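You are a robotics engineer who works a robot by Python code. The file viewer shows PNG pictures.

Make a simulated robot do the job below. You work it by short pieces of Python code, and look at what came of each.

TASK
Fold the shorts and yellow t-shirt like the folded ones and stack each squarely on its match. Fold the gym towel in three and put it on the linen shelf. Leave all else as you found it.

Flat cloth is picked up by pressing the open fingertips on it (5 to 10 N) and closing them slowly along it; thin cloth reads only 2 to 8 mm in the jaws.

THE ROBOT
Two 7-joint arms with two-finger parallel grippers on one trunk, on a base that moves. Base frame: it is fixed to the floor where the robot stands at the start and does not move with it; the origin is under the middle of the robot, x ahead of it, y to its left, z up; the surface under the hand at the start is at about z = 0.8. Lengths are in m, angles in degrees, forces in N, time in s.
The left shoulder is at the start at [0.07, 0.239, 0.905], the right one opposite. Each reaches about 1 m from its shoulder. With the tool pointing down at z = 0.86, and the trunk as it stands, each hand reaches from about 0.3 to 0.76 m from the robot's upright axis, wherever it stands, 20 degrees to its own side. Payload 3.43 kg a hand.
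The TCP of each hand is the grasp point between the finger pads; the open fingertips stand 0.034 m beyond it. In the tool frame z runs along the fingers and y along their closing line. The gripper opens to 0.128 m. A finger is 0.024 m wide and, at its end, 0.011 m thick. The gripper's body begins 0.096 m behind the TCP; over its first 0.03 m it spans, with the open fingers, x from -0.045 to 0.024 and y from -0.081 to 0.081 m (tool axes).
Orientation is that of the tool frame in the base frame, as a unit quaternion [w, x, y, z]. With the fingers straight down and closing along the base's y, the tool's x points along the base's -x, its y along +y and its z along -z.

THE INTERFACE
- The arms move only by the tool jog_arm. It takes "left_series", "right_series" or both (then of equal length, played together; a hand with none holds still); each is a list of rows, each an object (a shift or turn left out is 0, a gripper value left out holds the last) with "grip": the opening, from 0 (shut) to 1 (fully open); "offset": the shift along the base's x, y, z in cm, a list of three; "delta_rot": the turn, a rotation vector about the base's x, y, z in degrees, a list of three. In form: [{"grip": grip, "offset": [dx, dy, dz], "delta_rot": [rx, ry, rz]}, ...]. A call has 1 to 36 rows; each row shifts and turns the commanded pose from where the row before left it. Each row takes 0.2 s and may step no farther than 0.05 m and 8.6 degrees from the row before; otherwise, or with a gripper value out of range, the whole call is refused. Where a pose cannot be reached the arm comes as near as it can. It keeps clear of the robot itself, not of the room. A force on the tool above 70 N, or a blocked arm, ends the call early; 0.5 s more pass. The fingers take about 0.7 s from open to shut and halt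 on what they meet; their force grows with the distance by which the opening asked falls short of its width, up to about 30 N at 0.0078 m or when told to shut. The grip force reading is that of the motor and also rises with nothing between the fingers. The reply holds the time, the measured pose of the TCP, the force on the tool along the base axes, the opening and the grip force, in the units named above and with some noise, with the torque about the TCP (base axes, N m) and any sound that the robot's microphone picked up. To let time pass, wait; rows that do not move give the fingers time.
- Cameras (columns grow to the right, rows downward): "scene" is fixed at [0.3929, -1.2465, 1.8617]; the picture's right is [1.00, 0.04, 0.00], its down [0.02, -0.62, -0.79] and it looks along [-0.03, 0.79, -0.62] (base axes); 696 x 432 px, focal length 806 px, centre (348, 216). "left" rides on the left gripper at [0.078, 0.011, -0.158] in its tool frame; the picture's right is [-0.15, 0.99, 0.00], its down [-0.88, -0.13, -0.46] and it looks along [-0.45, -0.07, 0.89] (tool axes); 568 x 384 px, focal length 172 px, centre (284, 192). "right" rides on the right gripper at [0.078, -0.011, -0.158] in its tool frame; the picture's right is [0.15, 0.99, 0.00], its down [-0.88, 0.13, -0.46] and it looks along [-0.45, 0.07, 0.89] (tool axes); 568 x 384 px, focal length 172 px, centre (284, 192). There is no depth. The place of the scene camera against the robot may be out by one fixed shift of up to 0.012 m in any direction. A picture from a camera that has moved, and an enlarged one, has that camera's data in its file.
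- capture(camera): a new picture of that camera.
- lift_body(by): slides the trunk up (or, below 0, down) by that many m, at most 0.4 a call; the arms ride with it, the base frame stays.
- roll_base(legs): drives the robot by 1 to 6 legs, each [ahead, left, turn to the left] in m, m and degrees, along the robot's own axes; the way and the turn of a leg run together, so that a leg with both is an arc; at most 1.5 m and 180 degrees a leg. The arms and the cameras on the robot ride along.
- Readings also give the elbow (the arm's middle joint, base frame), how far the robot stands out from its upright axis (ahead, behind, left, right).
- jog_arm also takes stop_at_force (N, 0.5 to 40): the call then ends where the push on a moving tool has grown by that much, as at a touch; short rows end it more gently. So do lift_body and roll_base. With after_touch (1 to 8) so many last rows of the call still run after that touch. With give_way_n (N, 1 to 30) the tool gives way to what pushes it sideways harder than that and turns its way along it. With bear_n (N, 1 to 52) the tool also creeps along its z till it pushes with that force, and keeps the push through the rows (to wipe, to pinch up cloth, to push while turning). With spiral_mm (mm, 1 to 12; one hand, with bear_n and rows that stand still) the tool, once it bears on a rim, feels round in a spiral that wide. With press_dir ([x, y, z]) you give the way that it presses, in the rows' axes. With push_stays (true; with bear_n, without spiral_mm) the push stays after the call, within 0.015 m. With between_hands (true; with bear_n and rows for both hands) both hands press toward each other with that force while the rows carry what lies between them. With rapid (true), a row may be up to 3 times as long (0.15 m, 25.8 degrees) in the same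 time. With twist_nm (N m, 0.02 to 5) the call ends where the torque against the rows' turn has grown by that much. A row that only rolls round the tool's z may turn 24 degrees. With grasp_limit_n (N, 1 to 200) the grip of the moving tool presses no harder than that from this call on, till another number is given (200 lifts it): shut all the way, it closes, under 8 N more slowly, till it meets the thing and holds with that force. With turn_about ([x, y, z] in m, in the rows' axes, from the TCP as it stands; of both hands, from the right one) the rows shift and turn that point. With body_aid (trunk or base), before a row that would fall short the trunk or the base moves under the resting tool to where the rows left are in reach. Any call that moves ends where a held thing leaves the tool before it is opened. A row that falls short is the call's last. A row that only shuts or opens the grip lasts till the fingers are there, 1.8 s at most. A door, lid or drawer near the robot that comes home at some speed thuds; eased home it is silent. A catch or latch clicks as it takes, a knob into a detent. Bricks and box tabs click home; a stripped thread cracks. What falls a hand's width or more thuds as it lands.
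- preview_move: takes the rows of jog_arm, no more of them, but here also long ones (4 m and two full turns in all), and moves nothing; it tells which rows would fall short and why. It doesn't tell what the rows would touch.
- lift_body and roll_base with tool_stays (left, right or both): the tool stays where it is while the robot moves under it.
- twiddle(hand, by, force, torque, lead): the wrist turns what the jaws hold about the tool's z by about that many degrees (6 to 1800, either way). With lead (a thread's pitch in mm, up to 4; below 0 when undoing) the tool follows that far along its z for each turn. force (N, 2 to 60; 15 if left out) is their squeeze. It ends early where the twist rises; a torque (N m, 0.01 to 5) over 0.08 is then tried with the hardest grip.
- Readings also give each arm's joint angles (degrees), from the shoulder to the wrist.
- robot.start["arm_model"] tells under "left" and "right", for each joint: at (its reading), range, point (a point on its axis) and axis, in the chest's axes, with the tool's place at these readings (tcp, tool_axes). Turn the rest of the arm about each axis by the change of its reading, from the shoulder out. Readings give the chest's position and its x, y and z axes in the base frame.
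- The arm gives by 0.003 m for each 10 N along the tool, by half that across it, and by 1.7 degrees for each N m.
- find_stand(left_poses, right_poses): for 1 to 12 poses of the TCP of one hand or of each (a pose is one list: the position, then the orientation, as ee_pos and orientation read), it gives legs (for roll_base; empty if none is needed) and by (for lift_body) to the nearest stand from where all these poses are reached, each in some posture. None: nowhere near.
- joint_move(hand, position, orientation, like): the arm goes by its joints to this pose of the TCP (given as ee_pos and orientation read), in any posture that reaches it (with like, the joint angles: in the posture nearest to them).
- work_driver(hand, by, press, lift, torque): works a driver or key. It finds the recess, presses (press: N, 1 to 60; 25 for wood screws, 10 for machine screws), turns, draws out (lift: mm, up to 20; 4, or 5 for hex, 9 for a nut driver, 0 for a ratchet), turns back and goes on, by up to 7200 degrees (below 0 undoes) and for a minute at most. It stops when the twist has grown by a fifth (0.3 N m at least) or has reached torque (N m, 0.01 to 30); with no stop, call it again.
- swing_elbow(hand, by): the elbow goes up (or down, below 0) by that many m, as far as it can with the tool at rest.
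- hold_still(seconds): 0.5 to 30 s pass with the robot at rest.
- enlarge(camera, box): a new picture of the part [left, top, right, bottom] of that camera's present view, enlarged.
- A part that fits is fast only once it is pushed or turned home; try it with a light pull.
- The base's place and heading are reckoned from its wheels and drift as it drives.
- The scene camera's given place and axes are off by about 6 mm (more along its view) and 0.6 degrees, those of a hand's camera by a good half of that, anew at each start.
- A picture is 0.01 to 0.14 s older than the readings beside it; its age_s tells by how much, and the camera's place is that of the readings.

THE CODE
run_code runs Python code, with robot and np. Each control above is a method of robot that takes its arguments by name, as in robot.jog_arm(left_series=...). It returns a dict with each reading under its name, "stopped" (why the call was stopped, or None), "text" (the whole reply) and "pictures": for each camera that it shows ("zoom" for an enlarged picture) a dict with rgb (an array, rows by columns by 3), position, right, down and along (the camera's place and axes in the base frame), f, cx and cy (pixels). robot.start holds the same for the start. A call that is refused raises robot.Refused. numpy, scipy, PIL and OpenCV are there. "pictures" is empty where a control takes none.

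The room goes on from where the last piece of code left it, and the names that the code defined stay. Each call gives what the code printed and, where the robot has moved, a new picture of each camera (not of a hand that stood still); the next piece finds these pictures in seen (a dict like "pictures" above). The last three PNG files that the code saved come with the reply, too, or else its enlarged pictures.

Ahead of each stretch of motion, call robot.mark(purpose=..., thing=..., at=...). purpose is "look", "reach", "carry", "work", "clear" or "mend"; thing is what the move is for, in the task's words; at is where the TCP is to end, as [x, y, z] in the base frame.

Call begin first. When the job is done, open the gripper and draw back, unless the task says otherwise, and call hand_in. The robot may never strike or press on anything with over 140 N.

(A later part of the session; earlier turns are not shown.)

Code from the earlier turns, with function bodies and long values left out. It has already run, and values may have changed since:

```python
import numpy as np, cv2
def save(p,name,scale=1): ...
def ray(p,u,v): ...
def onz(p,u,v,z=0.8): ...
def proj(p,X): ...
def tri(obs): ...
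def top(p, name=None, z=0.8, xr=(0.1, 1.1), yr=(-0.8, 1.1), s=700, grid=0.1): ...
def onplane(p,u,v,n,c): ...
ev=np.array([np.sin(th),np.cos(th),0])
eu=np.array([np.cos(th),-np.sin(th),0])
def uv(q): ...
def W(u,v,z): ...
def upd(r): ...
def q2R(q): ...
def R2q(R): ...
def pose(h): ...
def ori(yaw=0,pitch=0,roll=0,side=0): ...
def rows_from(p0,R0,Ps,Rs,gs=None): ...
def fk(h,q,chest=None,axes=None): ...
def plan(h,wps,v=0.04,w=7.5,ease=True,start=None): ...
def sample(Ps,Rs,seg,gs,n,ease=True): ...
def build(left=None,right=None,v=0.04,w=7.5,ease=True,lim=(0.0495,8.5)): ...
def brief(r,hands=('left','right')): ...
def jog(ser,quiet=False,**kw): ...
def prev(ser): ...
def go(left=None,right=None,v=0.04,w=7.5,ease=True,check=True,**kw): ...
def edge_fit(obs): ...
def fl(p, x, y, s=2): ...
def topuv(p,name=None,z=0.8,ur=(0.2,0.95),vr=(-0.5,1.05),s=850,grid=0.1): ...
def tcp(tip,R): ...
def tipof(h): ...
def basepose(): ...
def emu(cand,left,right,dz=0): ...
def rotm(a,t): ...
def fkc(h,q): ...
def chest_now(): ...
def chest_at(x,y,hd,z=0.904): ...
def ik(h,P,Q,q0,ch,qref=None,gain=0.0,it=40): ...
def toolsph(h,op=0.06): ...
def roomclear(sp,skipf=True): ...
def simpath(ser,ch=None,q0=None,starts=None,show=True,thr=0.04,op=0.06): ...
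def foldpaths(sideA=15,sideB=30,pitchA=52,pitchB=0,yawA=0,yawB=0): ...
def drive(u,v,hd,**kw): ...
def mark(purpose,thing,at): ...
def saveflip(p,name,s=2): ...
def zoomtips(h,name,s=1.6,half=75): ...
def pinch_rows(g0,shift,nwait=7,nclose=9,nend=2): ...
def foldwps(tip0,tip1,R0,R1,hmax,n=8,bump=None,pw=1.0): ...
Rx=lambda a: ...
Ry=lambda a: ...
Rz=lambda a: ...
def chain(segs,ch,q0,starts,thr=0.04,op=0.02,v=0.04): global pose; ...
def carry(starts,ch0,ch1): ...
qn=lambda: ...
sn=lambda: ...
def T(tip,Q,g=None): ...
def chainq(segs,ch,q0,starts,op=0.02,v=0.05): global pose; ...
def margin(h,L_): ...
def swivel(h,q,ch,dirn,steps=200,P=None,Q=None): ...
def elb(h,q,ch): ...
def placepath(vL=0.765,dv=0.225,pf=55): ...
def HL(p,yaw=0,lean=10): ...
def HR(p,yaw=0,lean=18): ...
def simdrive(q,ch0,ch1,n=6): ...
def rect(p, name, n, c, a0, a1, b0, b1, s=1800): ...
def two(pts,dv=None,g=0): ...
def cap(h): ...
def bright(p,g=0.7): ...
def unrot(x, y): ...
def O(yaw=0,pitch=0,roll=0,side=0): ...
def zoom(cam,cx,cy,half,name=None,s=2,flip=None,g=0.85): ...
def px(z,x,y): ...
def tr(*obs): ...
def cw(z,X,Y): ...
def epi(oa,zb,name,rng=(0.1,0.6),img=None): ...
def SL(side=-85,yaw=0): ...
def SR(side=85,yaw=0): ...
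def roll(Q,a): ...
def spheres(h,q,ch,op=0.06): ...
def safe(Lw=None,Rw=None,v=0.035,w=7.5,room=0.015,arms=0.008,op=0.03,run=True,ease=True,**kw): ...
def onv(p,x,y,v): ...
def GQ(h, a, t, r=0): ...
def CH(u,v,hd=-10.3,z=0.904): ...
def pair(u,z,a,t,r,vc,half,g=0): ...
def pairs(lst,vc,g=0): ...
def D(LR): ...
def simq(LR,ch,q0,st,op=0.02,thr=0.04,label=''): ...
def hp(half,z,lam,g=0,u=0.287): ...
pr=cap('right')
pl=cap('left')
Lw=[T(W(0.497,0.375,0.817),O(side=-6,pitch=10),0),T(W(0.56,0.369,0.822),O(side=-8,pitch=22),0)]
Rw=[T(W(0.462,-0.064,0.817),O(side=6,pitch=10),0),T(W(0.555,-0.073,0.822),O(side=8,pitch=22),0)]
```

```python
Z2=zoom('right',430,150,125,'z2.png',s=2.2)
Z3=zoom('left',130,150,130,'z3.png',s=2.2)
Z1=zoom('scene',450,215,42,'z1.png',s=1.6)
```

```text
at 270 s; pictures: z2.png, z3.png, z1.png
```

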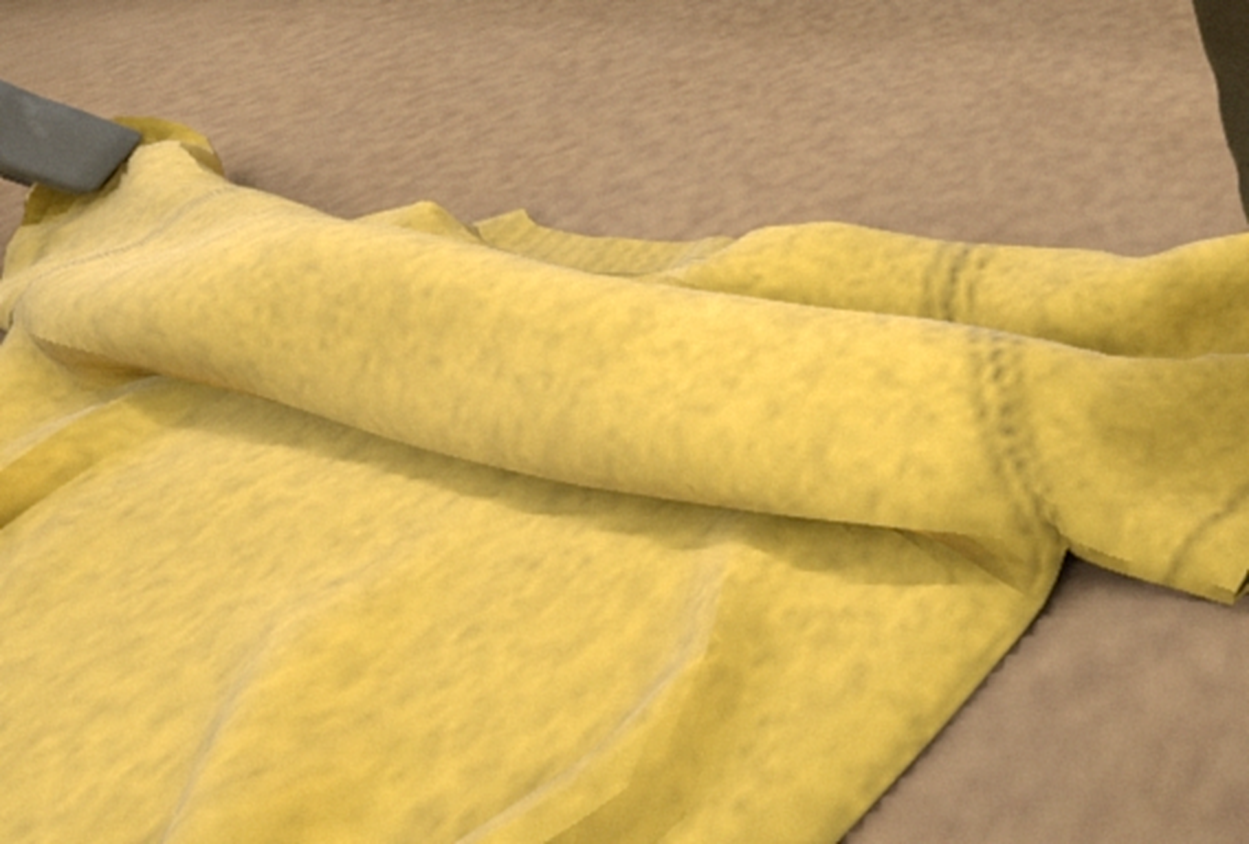

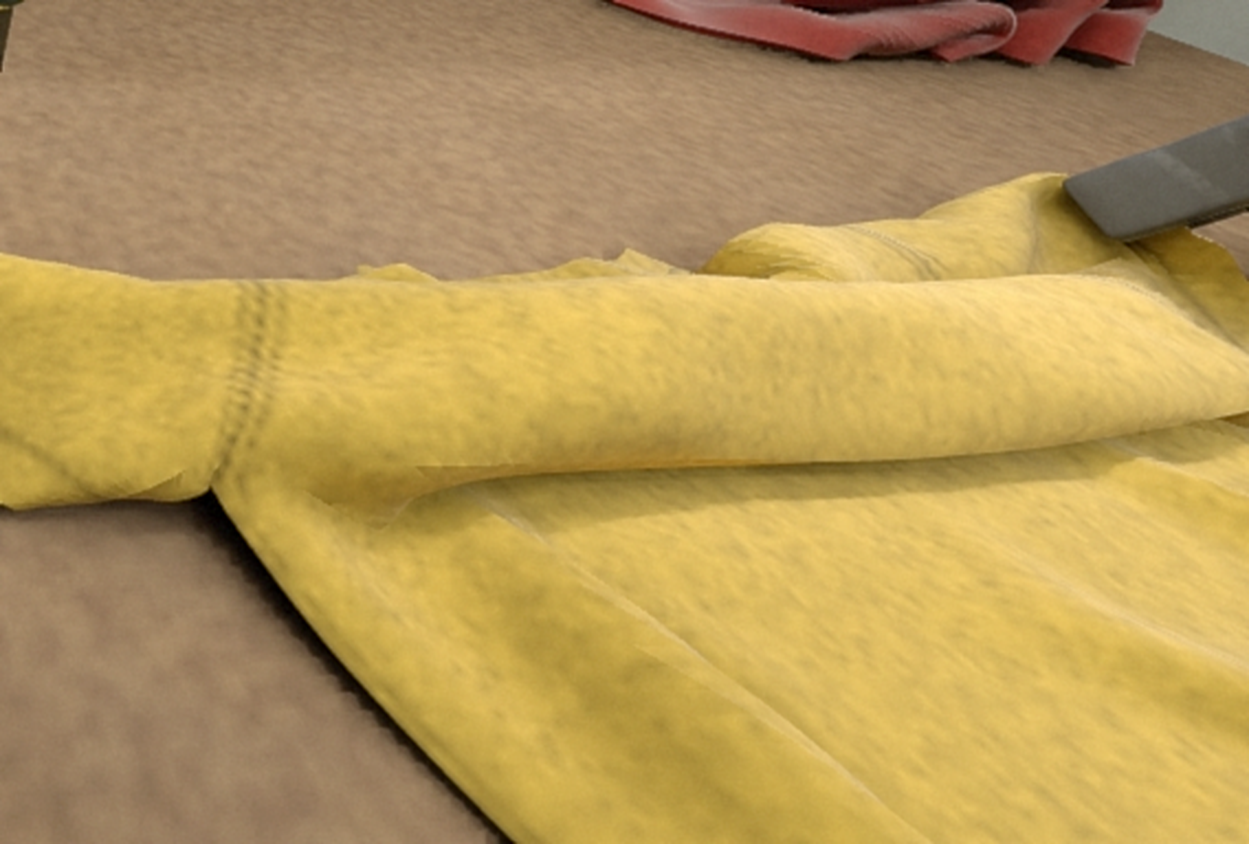

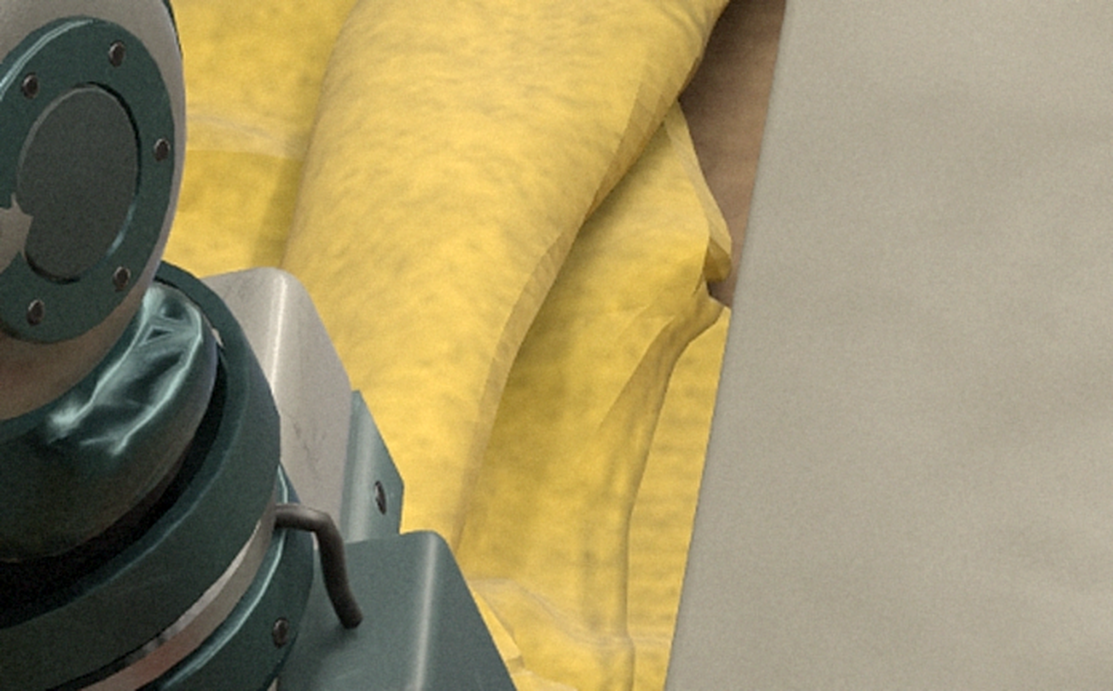

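```python
def oz(Z,x,y,z=0.803):
    a=px(Z,x,y); return uv(onz(a[0],a[1],a[2],z)).round(3)
def oz2(Z,x,y,z=0.803):
    # for flipped zooms: px returns unflipped pixel of the original (unflipped) picture
    p=dict(Z); s=Z['s']; H,Wd=Z['rgb'].shape[:2]
    if Z['flip']: xx,yy=Wd-x/s,H-y/s
    else: xx,yy=x/s,y/s
    return uv(onz(Z,xx,yy,z)).round(3)
print('band L corner',oz2(Z2,525,210),oz2(Z2,525,210,0.81),'band mid edge',oz2(Z2,680,242),'neck L',oz2(Z2,475,228,0.806),oz2(Z2,430,203,0.812),'neckline mid',oz2(Z2,640,274,0.805))
print('band R corner',oz2(Z3,627,249),oz2(Z3,627,249,0.81))
print('scene neck L',oz2(Z1,728,305),'neckline',oz2(Z1,632,520,0.805),oz2(Z1,630,640,0.805),'ridge front',oz2(Z1,480,450,0.815),'band cut',oz2(Z1,690,520))
print(tr((Z2,430,203),(Z1,728,255)))
```

```text
band L corner [0.576 0.218 0.803] [0.569 0.203 0.81 ] band mid edge [0.567 0.146 0.803] neck L [0.563 0.22  0.806] [0.567 0.238 0.812] neckline mid [0.551 0.144 0.805]
band R corner [0.568 0.116 0.803] [0.562 0.129 0.81 ]
scene neck L [0.552 0.229 0.803] neckline [0.543 0.168 0.805] [0.547 0.138 0.805] ridge front [0.519 0.168 0.815] band cut [0.552 0.172 0.803]
(array([0.553, 0.209, 0.827]), array([0.002, 0.002]))
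at 270 s; pictures: none, as the robot has not moved
```

```python
mark('reach','yellow t-shirt',W(0.562,0.165,0.85))
Rw=[T(W(0.555,-0.073,0.818),O(side=8,pitch=22),0.2)]
jog({'right_series':[{'grip':0.2,'offset':[0,0,-0.4]},{'grip':0.2}]},quiet=True)
Rw=[T(W(0.552,-0.072,0.862),O(side=8,pitch=22),0.25),T(W(0.555,0.03,0.885),O(side=4,pitch=20),0.4),T(W(0.562,0.163,0.855),O(side=0,pitch=18),0.45)]
r=safe(None,Rw,v=0.035,room=0.005,arms=0.005,op=0.06)
Z2=zoom('right',290,185,70,'z2.png',s=1.8)
```

```text
clear: {} arms 0.065 9 ikerr {'right': np.float64(0.0)}
  end q right [ 118.    4. -102.   74.  -77.   82. -111.]
rows 10 margins {'right': (27, 2)}
t 273.5 stopped: None
  right [0.5718, 0.062, 0.8869] uv [0.551 0.163 0.887] F [0.9, -0.9, -0.6] open 0.0586 gf 0.0 elb [0.29, -0.194, 1.104] q [118.4, 3.6, -101.7, 74.6, -77.3, 82.2, -111.0]
   right joints allow a turn about the tool's z of [300.0, -60.0];   trunk travel left (down, up) [-0.386, 0.554];   robot x, y, heading [-0.1103, 0.115, -10.2];   chest position [-0.1082, 0.1181, 0.9058];   stops so far 1;
at 274 s; pictures: scene, right, z2.png
```

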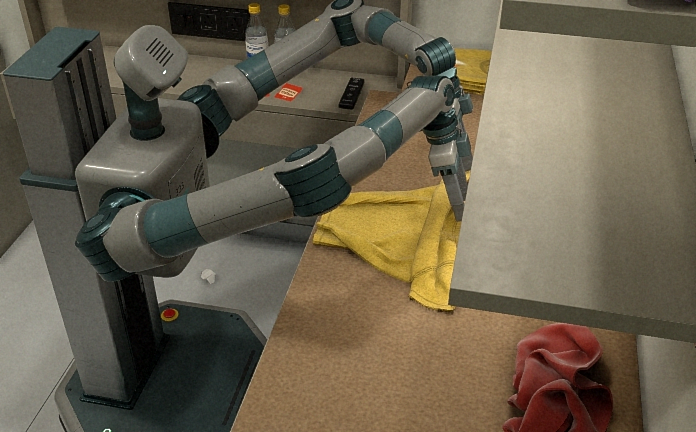

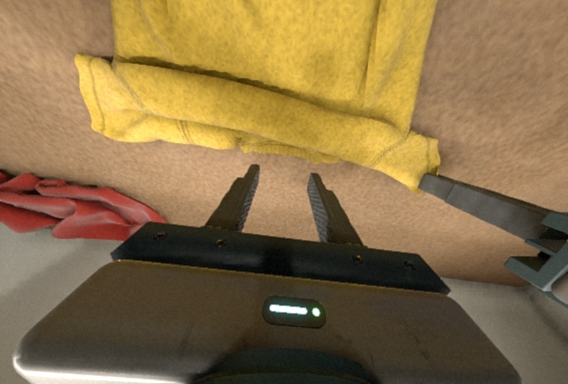

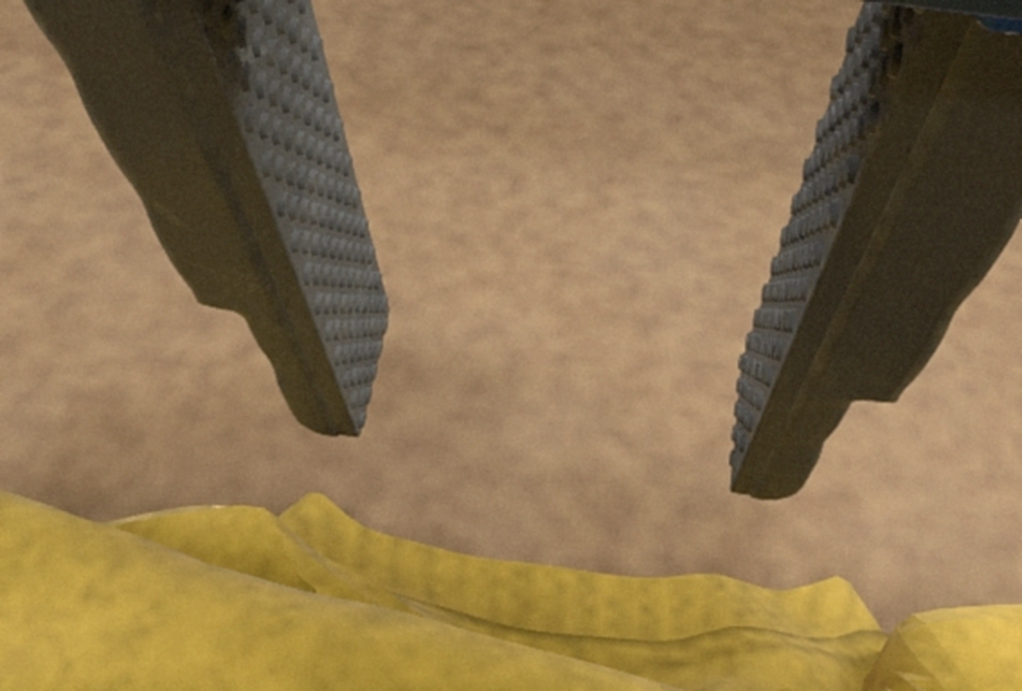

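```python
for p in [(313,493),(450,553),(600,575),(720,575),(838,576),(560,633),(780,628)]: print(p,oz2(Z2,*p,0.803))
print(uv(tipof('right')))
```

```text
(313, 493) [0.573 0.211 0.803]
(450, 553) [0.564 0.181 0.803]
(600, 575) [0.564 0.151 0.803]
(720, 575) [0.568 0.128 0.803]
(838, 576) [0.572 0.105 0.803]
(560, 633) [0.55  0.157 0.803]
(780, 628) [0.558 0.116 0.803]
[0.562 0.163 0.855]
at 274 s; pictures: none, as the robot has not moved
```

```python
mark('work','yellow t-shirt',W(0.663,0.149,0.836))
r=safe(None,[T(W(0.560,0.158,0.811),O(side=0,pitch=18),0.45)],v=0.025,room=-0.01,arms=0.005,op=0.06,quiet=True)
safe(None,[T(W(0.665,0.149,0.806),O(side=0,pitch=18),0.45)],v=0.025,room=-0.01,arms=0.005,op=0.06,run=False)
d=(0.102*eu-0.009*ev)*100
rows=[{'offset':[0,0,0]}]*5+[{'offset':(d/9).tolist()}]*9
r=jog({'right_series':rows},bear_n=4.5,press_dir=[0,0,-1])
print(uv(tipof('right')))
Z3=zoom('left',130,150,130,'z3.png',s=2.2)
```

```text
clear: {} arms 0.067 0 ikerr {'right': np.float64(0.0)}
  end q right [ 115.    5. -104.   79.  -80.   79. -108.]
rows 2 margins {'right': (27, 2)}
clear: {('right', 'shelf'): (0.024, 'row', 4, 'sph', 27)} arms 0.069 0 ikerr {'right': np.float64(0.0)}
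  end q right [ 109.   -2. -104.   50.  -80.   80. -128.]
rows 6 margins {'right': (21, 2)}
t 278.5 stopped: None
  right [0.6668, 0.0308, 0.8371] uv [0.651 0.15  0.837] F [-2.0, 0.6, 3.8] open 0.0576 gf 0.3 elb [0.32, -0.158, 1.042] q [109.5, -1.8, -103.0, 52.0, -80.6, 80.6, -127.2]
   right joints allow a turn about the tool's z of [300.0, -40.0];   trunk travel left (down, up) [-0.386, 0.554];   robot x, y, heading [-0.1103, 0.115, -10.2];   chest position [-0.1087, 0.1182, 0.9058];   stops so far 1;
[0.661 0.15  0.805]
at 279 s; pictures: scene, right, z3.png
```

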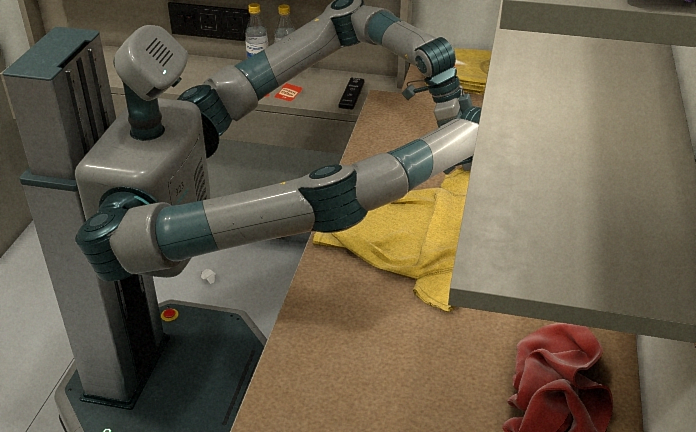

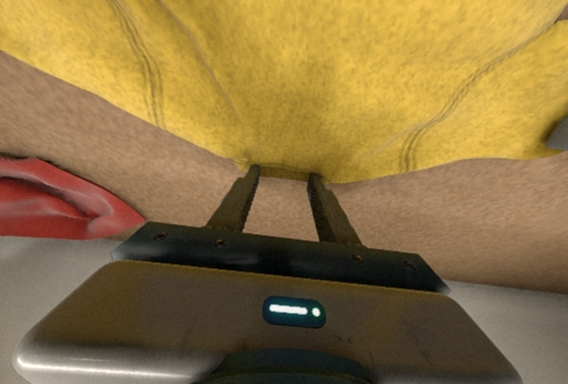

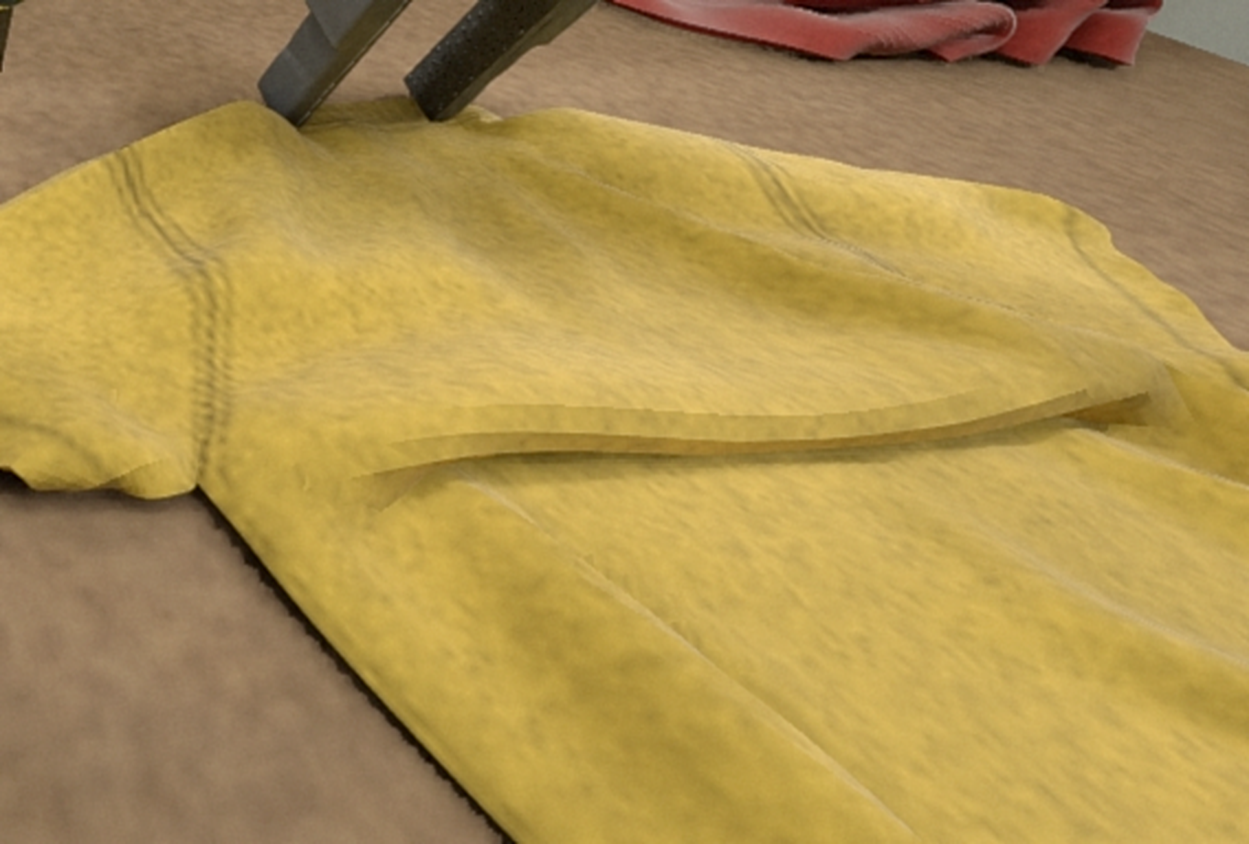

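```python
safe(None,[T(W(0.703,0.148,0.806),O(side=0,pitch=24),0.45)],v=0.025,room=-0.01,arms=0.005,op=0.06,run=False)
ser=build(None,[T(W(0.703,0.148,tipof('right')[2]+0.001),O(side=0,pitch=24),0.45)],v=0.012)
print(ser)
mark('work','yellow t-shirt',W(0.69,0.148,0.836))
r=jog(ser,bear_n=4.5,press_dir=[0,0,-1])
print(uv(tipof('right')))
Z3=zoom('left',130,150,130,'z3.png',s=2.2)
```

```text
clear: {('right', 'shelf'): (0.03, 'row', 0, 'sph', 27)} arms 0.11 0 ikerr {'right': np.float64(0.0)}
  end q right [ 108.   -4. -105.   46.  -84.   76. -130.]
rows 2 margins {'right': (19, 2)}
{'right_series': [{'offset': [0.47159647736806365, -0.10512884473872011, -0.003916191726882623], 'delta_rot': [-0.13509463920547654, -0.7641526248662793, -0.009210316553150324], 'grip': 0.45}, {'offset': [0.9431929547361273, -0.21025768947744022, -0.007832383453765246], 'delta_rot': [-0.2701892784109533, -1.5283052497325593, -0.018420633106296654], 'grip': 0.45}, {'offset': [0.9431929547361384, -0.21025768947744022, -0.007832383453765246], 'delta_rot': [-0.2701892784109535, -1.5283052497325629, -0.018420633106298198], 'grip': 0.45}, {'offset': [0.9431929547361273, -0.21025768947744056, -0.007832383453765246], 'delta_rot': [-0.27018927841095397, -1.5283052497325598, -0.018420633106296658], 'grip': 0.45}, {'offset': [0.47159647736806365, -0.10512884473872011, -0.003916191726882623], 'delta_rot': [-0.13509463920547676, -0.7641526248662825, -0.009210316553148783], 'grip': 0.45}]}
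t 280.1 stopped: None
  right [0.7036, 0.0227, 0.8369] uv [0.688 0.148 0.837] F [-2.4, 0.7, 4.2] open 0.0576 gf 0.1 elb [0.324, -0.148, 1.034] q [108.5, -3.3, -104.3, 47.8, -84.8, 75.6, -129.1]
   right joints allow a turn about the tool's z of [300.0, -40.0];   trunk travel left (down, up) [-0.386, 0.554];   robot x, y, heading [-0.1103, 0.115, -10.2];   chest position [-0.1088, 0.1182, 0.9058];   stops so far 1;
[0.702 0.148 0.806]
at 280 s; pictures: scene, right, z3.png
```

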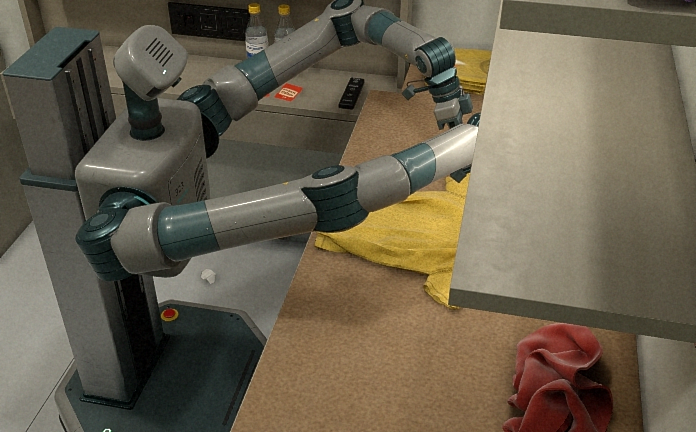

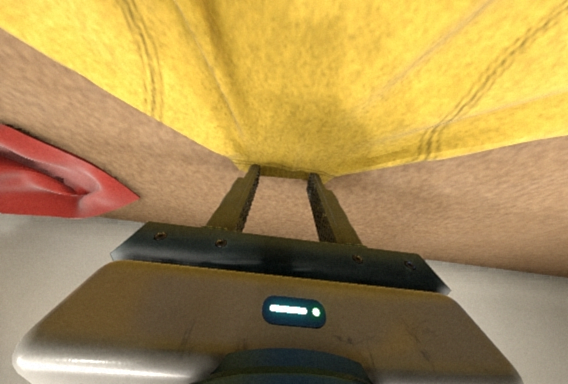

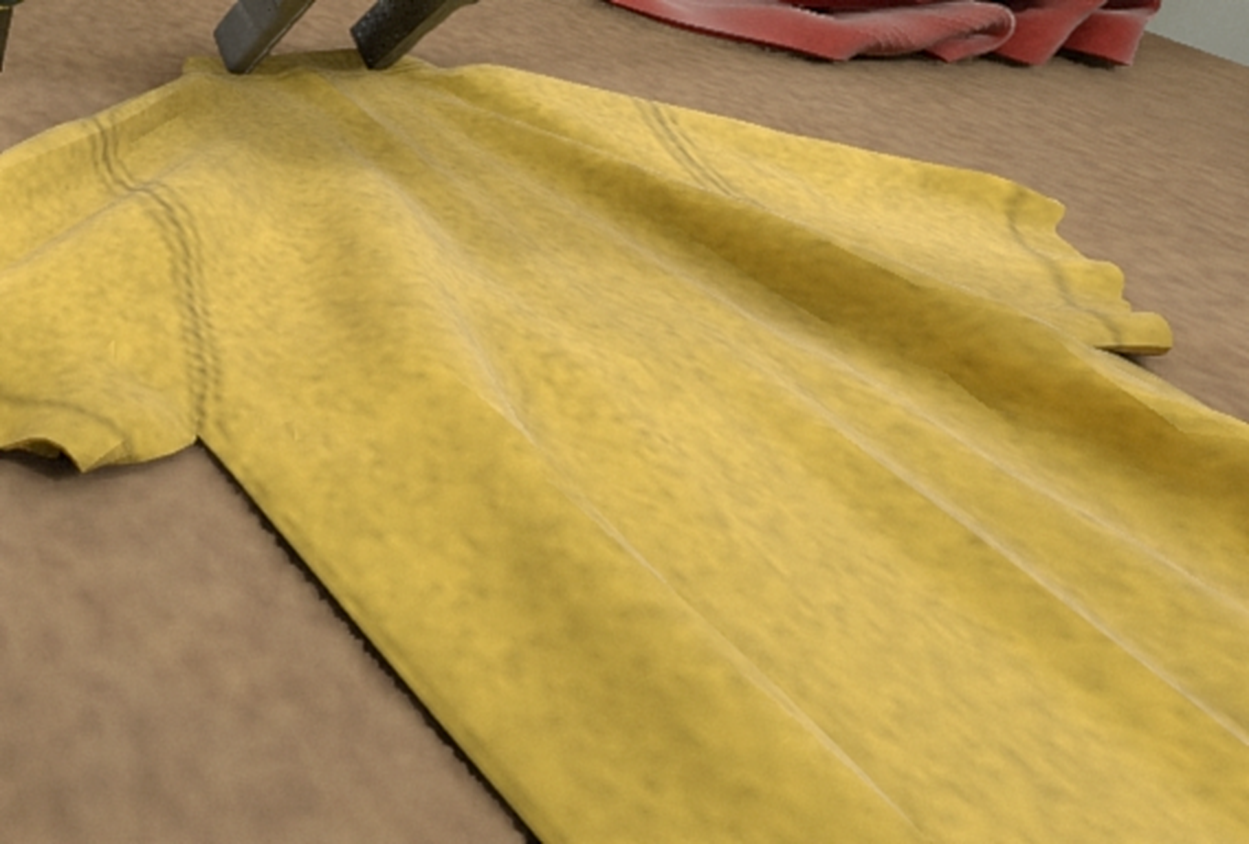

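```python
print(oz2(Z3,1063,205,0.806),oz2(Z3,1172,345,0.803),oz2(Z3,1095,350,0.803),'L underarm',oz2(Z3,200,438,0.804))
c=oz2(Z3,1063,205,0.806)
mark('reach','yellow t-shirt',W(c[0]-0.008,c[1]+0.012,0.85))
Rw=[T(W(0.692,0.145,0.832),O(side=0,pitch=27),0.45),T(W(0.63,0.05,0.865),O(side=3,pitch=24),0.36),T(W(c[0]-0.005,c[1]+0.012,0.852),O(side=5,pitch=14),0.31)]
r=safe(None,Rw,v=0.035,room=0.005,arms=0.005,op=0.06)
Z2=zoom('right',300,160,60,'z2.png',s=1.8)
```

```text
[ 0.568 -0.084  0.806] [ 0.508 -0.029  0.803] [0.51  0.002 0.803] L underarm [0.517 0.298 0.804]
clear: {('right', 'shelf'): (-0.001, 'row', 2, 'sph', 27)} arms 0.112 0 ikerr {'right': np.float64(0.0)}
  end q right [ 117.   33. -102.   88.  -76.   82. -126.]
rows 10 margins {'right': (21, 2)}
NOT MOVED every row is in reach 0.1121645543673778 -0.001 2.782902884605244e-07
at 280 s; pictures: scene, z2.png
```

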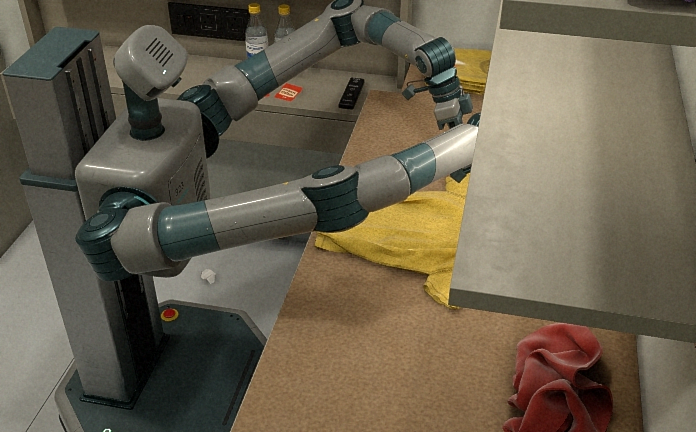

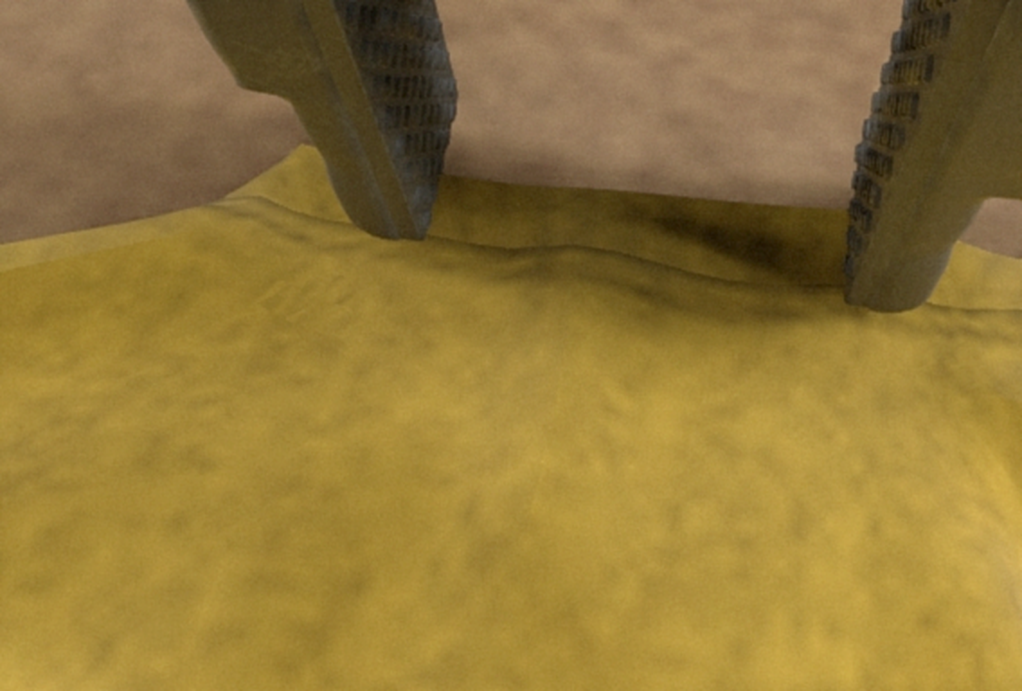

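```python
Rw=[T(W(0.695,0.146,0.824),O(side=0,pitch=31),0.45),T(W(0.655,0.09,0.848),O(side=2,pitch=34),0.4),T(W(0.59,0.0,0.856),O(side=4,pitch=24),0.34),T(W(0.558,-0.058,0.848),O(side=5,pitch=15),0.31)]
r=safe(None,Rw,v=0.035,room=0.012,arms=0.005,op=0.06)
Z2=zoom('right',300,150,70,'z2.png',s=1.8)
```

```text
clear: {('right', 'shelf'): (0.032, 'row', 0, 'sph', 27)} arms 0.104 1 ikerr {'right': np.float64(0.0)}
  end q right [ 119.   32. -104.   91.  -75.   79. -124.]
rows 10 margins {'right': (22, 2)}
t 282.9 stopped: None
  right [0.5311, -0.1598, 0.8784] uv [ 0.551 -0.062  0.878] F [1.1, -0.1, -0.4] open 0.0397 gf 0.0 elb [0.208, -0.391, 1.081] q [118.5, 32.5, -103.1, 91.3, -76.3, 79.6, -123.1]
   right joints allow a turn about the tool's z of [310.0, -50.0];   trunk travel left (down, up) [-0.386, 0.554];   robot x, y, heading [-0.1103, 0.115, -10.2];   chest position [-0.1085, 0.1172, 0.9063];   stops so far 1;
at 283 s; pictures: scene, right, z2.png
```

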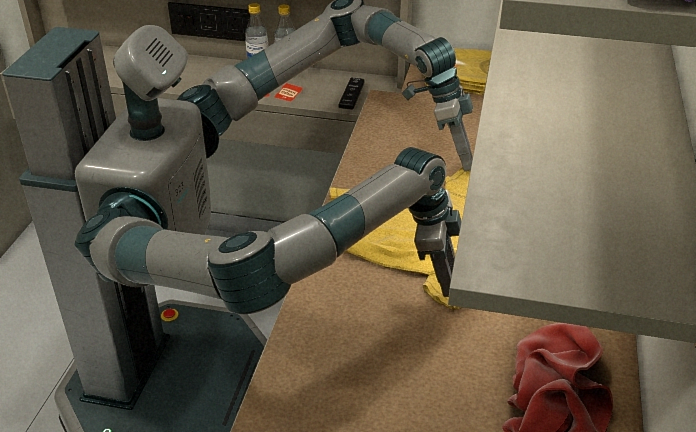

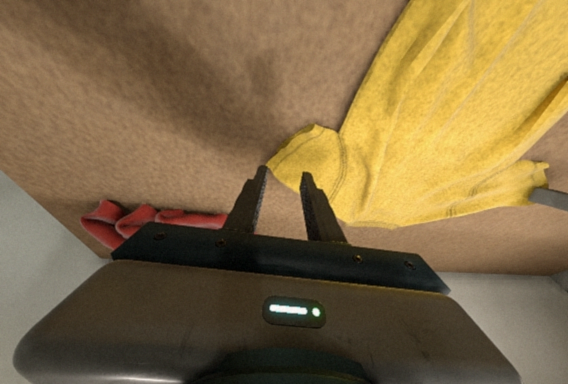

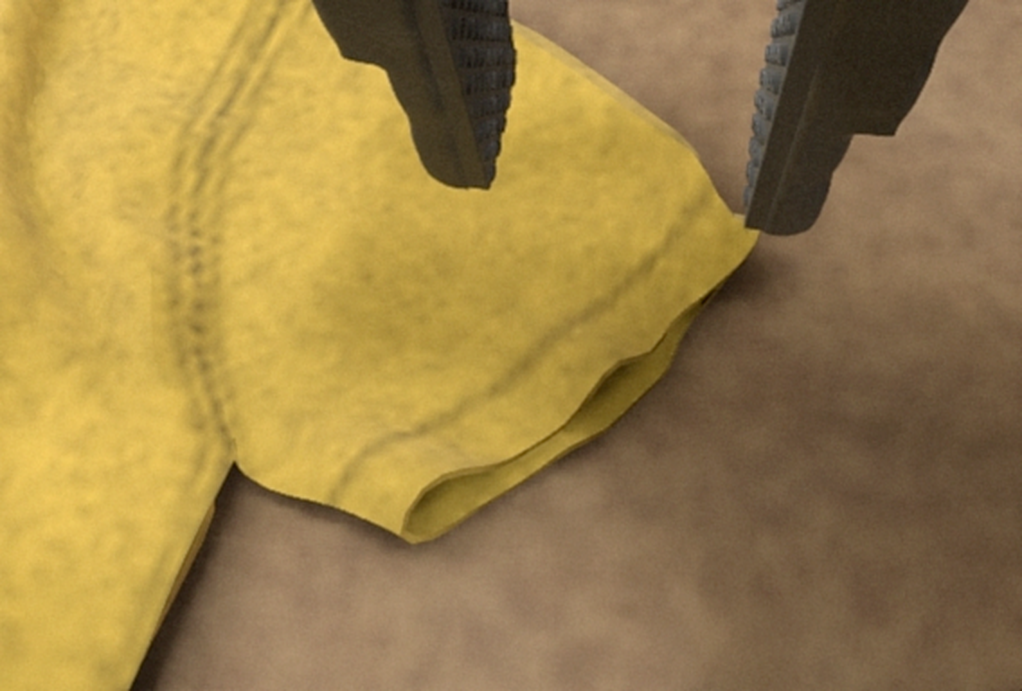

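```python
for p in [(757,228),(410,542),(235,463),(690,150),(600,430)]: print(p,oz2(Z2,*p,0.804))
pr=cap('right');pl=cap('left')
topuv(pr,'t.png',z=0.804,ur=(0.35,0.78),vr=(-0.15,0.45),s=1800,grid=0.05)
topuv(pl,'t2.png',z=0.804,ur=(0.35,0.78),vr=(-0.15,0.45),s=1800,grid=0.05)
```

```text
(757, 228) [ 0.575 -0.081  0.804]
(410, 542) [ 0.507 -0.03   0.804]
(235, 463) [0.516 0.004 0.804]
(690, 150) [ 0.593 -0.065  0.804]
(600, 430) [ 0.53  -0.057  0.804]
at 283 s; pictures: t.png, t2.png
```

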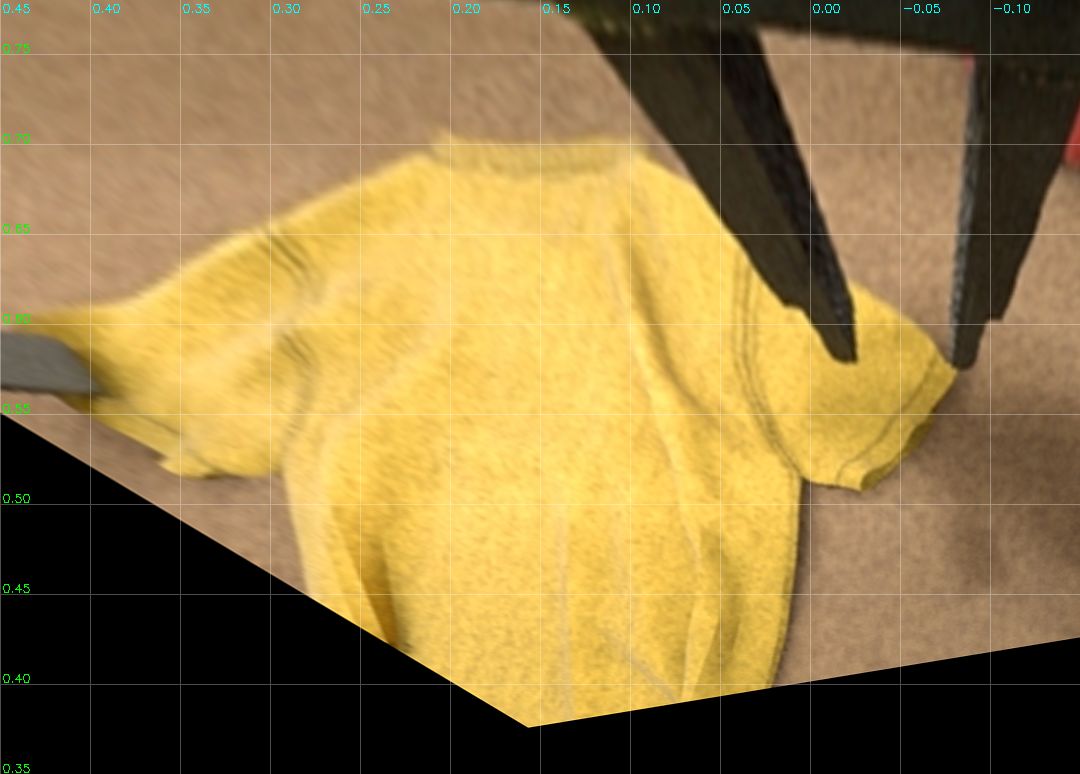

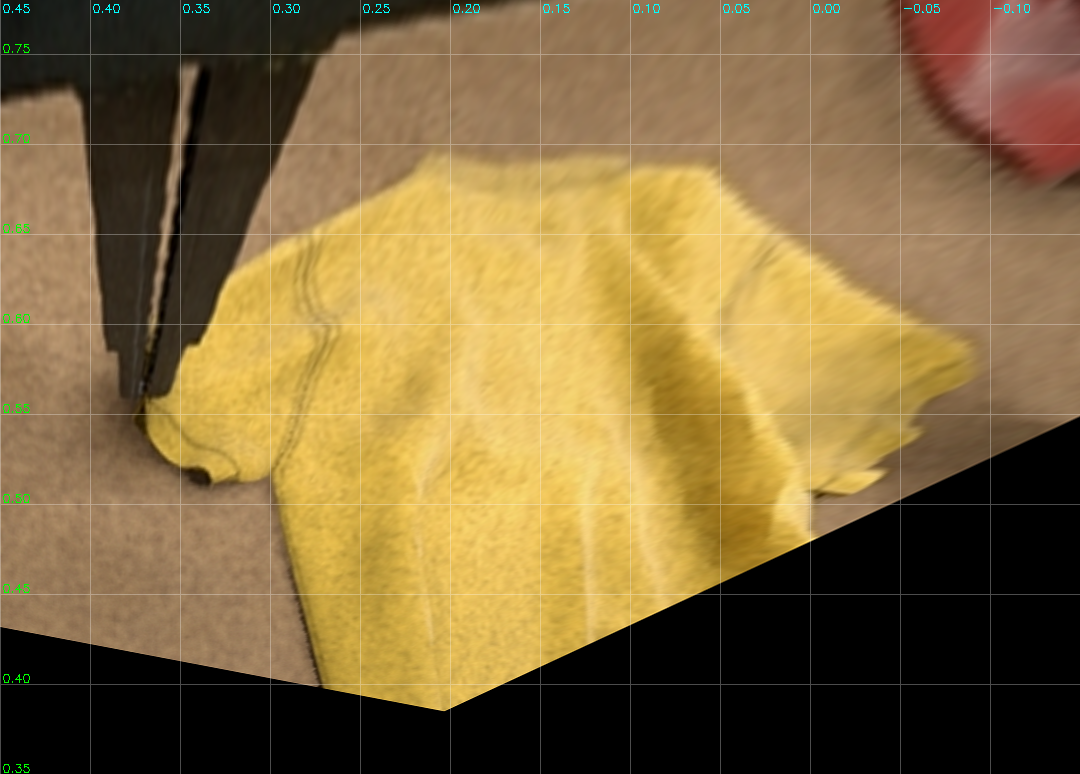

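```python
mark('reach','yellow t-shirt',W(0.565,-0.068,0.836))
r=safe(None,[T(W(0.573,-0.069,0.813),O(side=5,pitch=12),0.31)],v=0.025,room=-0.01,quiet=True)
r=jog({'right_series':pinch_rows(0.31,0.013*ev,nwait=6)},bear_n=7,press_dir=[0,0,-1])
print(uv(tipof('right')))
Z2=zoom('right',290,175,50,'z2.png',s=1.5)
```

```text
clear: {('right', 'shelf'): (0.033, 'row', 0, 'sph', 27)} arms 0.305 0 ikerr {'right': np.float64(0.0)}
  end q right [ 115.   32. -104.   87.  -76.   79. -127.]
rows 2 margins {'right': (36, 6)}
t 287.6 stopped: None
  right [0.5461, -0.1606, 0.8367] uv [ 0.566 -0.06   0.837] F [-0.2, -4.0, 7.0] open 0.0032 gf 6.8 elb [0.227, -0.38, 1.061] q [115.0, 30.4, -104.9, 87.3, -75.7, 78.8, -125.6]
   right joints allow a turn about the tool's z of [310.0, -40.0];   trunk travel left (down, up) [-0.386, 0.554];   robot x, y, heading [-0.1103, 0.115, -10.2];   chest position [-0.1091, 0.1172, 0.9055];   stops so far 1;
[ 0.573 -0.058  0.804]
at 288 s; pictures: scene, right, z2.png
```

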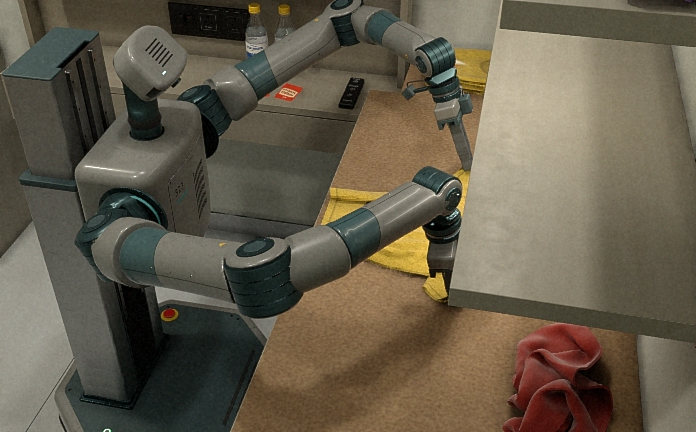

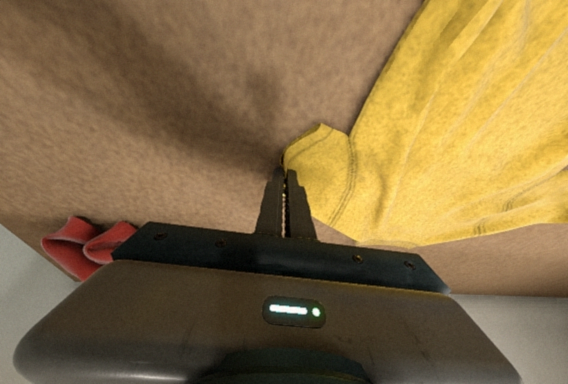

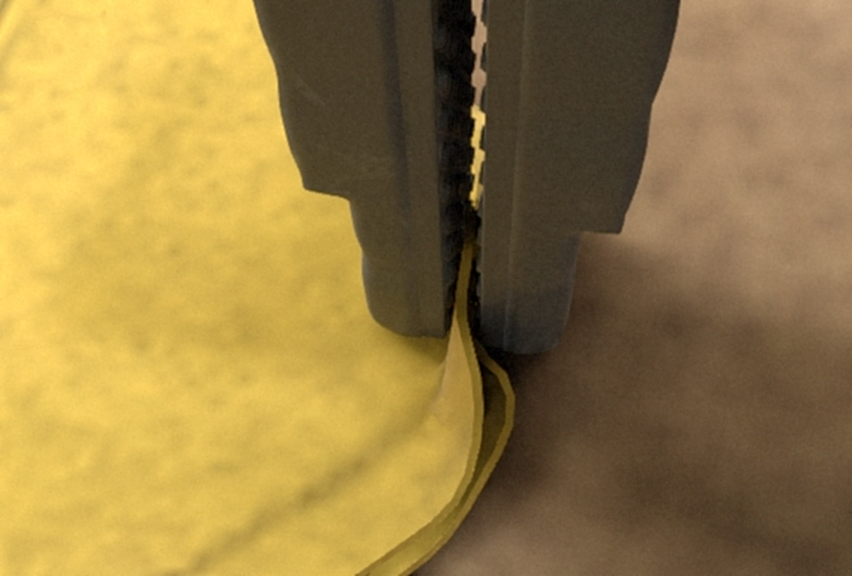

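```python
mark('work','yellow t-shirt',W(0.575,0.106,0.845))
vf=0.2375
Rw=[T(W(0.585,-0.072,0.815),O(side=12,pitch=24),0)]
Lw=[T(W(0.585,0.369,0.82),O(side=-8,pitch=27),0)]
r=safe(Lw,Rw,v=0.012,room=-0.01,quiet=True)
Lw=[]
for a,zz,sd in [(25,0.052,-8),(50,0.09,-6),(75,0.108,-3),(100,0.106,0),(125,0.085,2),(150,0.052,3),(180,0.016,3)]:
    Lw.append(T(W(0.586,vf+0.131*np.cos(np.radians(a)),0.8+zz),O(side=sd,pitch=28),0))
r=safe(Lw,[T(W(0.585,-0.072,0.815),O(side=15,pitch=24),0)],v=0.022,room=-0.01,arms=0.003,op=0.006)
Z1=zoom('scene',390,235,90,'z1.png',s=1.6)
Z2=zoom('right',420,130,130,'z2.png',s=2)
```

```text
clear: {} arms 0.312 0 ikerr {'left': np.float64(0.0), 'right': np.float64(0.0)}
  end q left [ 113.   49. -100.   99.  -89.   71. -131.]
  end q right [ 114.   39. -104.   97.  -84.   67. -124.]
rows 2 margins {'left': (41, 7), 'right': (42, 6)}
clear: {} arms 0.047 16 ikerr {'left': np.float64(0.0), 'right': np.float64(0.0)}
  end q left [ 115.   13. -103.   89.  -94.   79. -103.]
  end q right [ 113.   41. -102.   97.  -83.   65. -126.]
rows 17 margins {'left': (33, 6), 'right': (44, 3)}
t 293.2 stopped: None
  left [0.5797, 0.0004, 0.8461] uv [0.57  0.104 0.846] F [0.4, 0.3, 0.8] open 0.0035 gf 6.7 elb [0.392, 0.34, 1.081] q [115.3, 13.5, -103.2, 90.2, -93.6, 78.9, -102.7]
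  right [0.5486, -0.1819, 0.8449] uv [ 0.572 -0.081  0.845] F [-0.2, 0.0, -1.4] open 0.0032 gf 7.1 elb [0.183, -0.439, 1.038] q [113.5, 40.7, -101.9, 97.5, -83.3, 65.7, -125.4]
   left joints allow a turn about the tool's z of [60.0, -280.0];   right joints allow a turn about the tool's z of [310.0, -40.0];   trunk travel left (down, up) [-0.386, 0.554];   robot x, y, heading [-0.1103, 0.115, -10.2];   chest position [-0.1085, 0.1159, 0.9063];   stops so far 1;
at 293 s; pictures: scene, right, left, z1.png, z2.png
```

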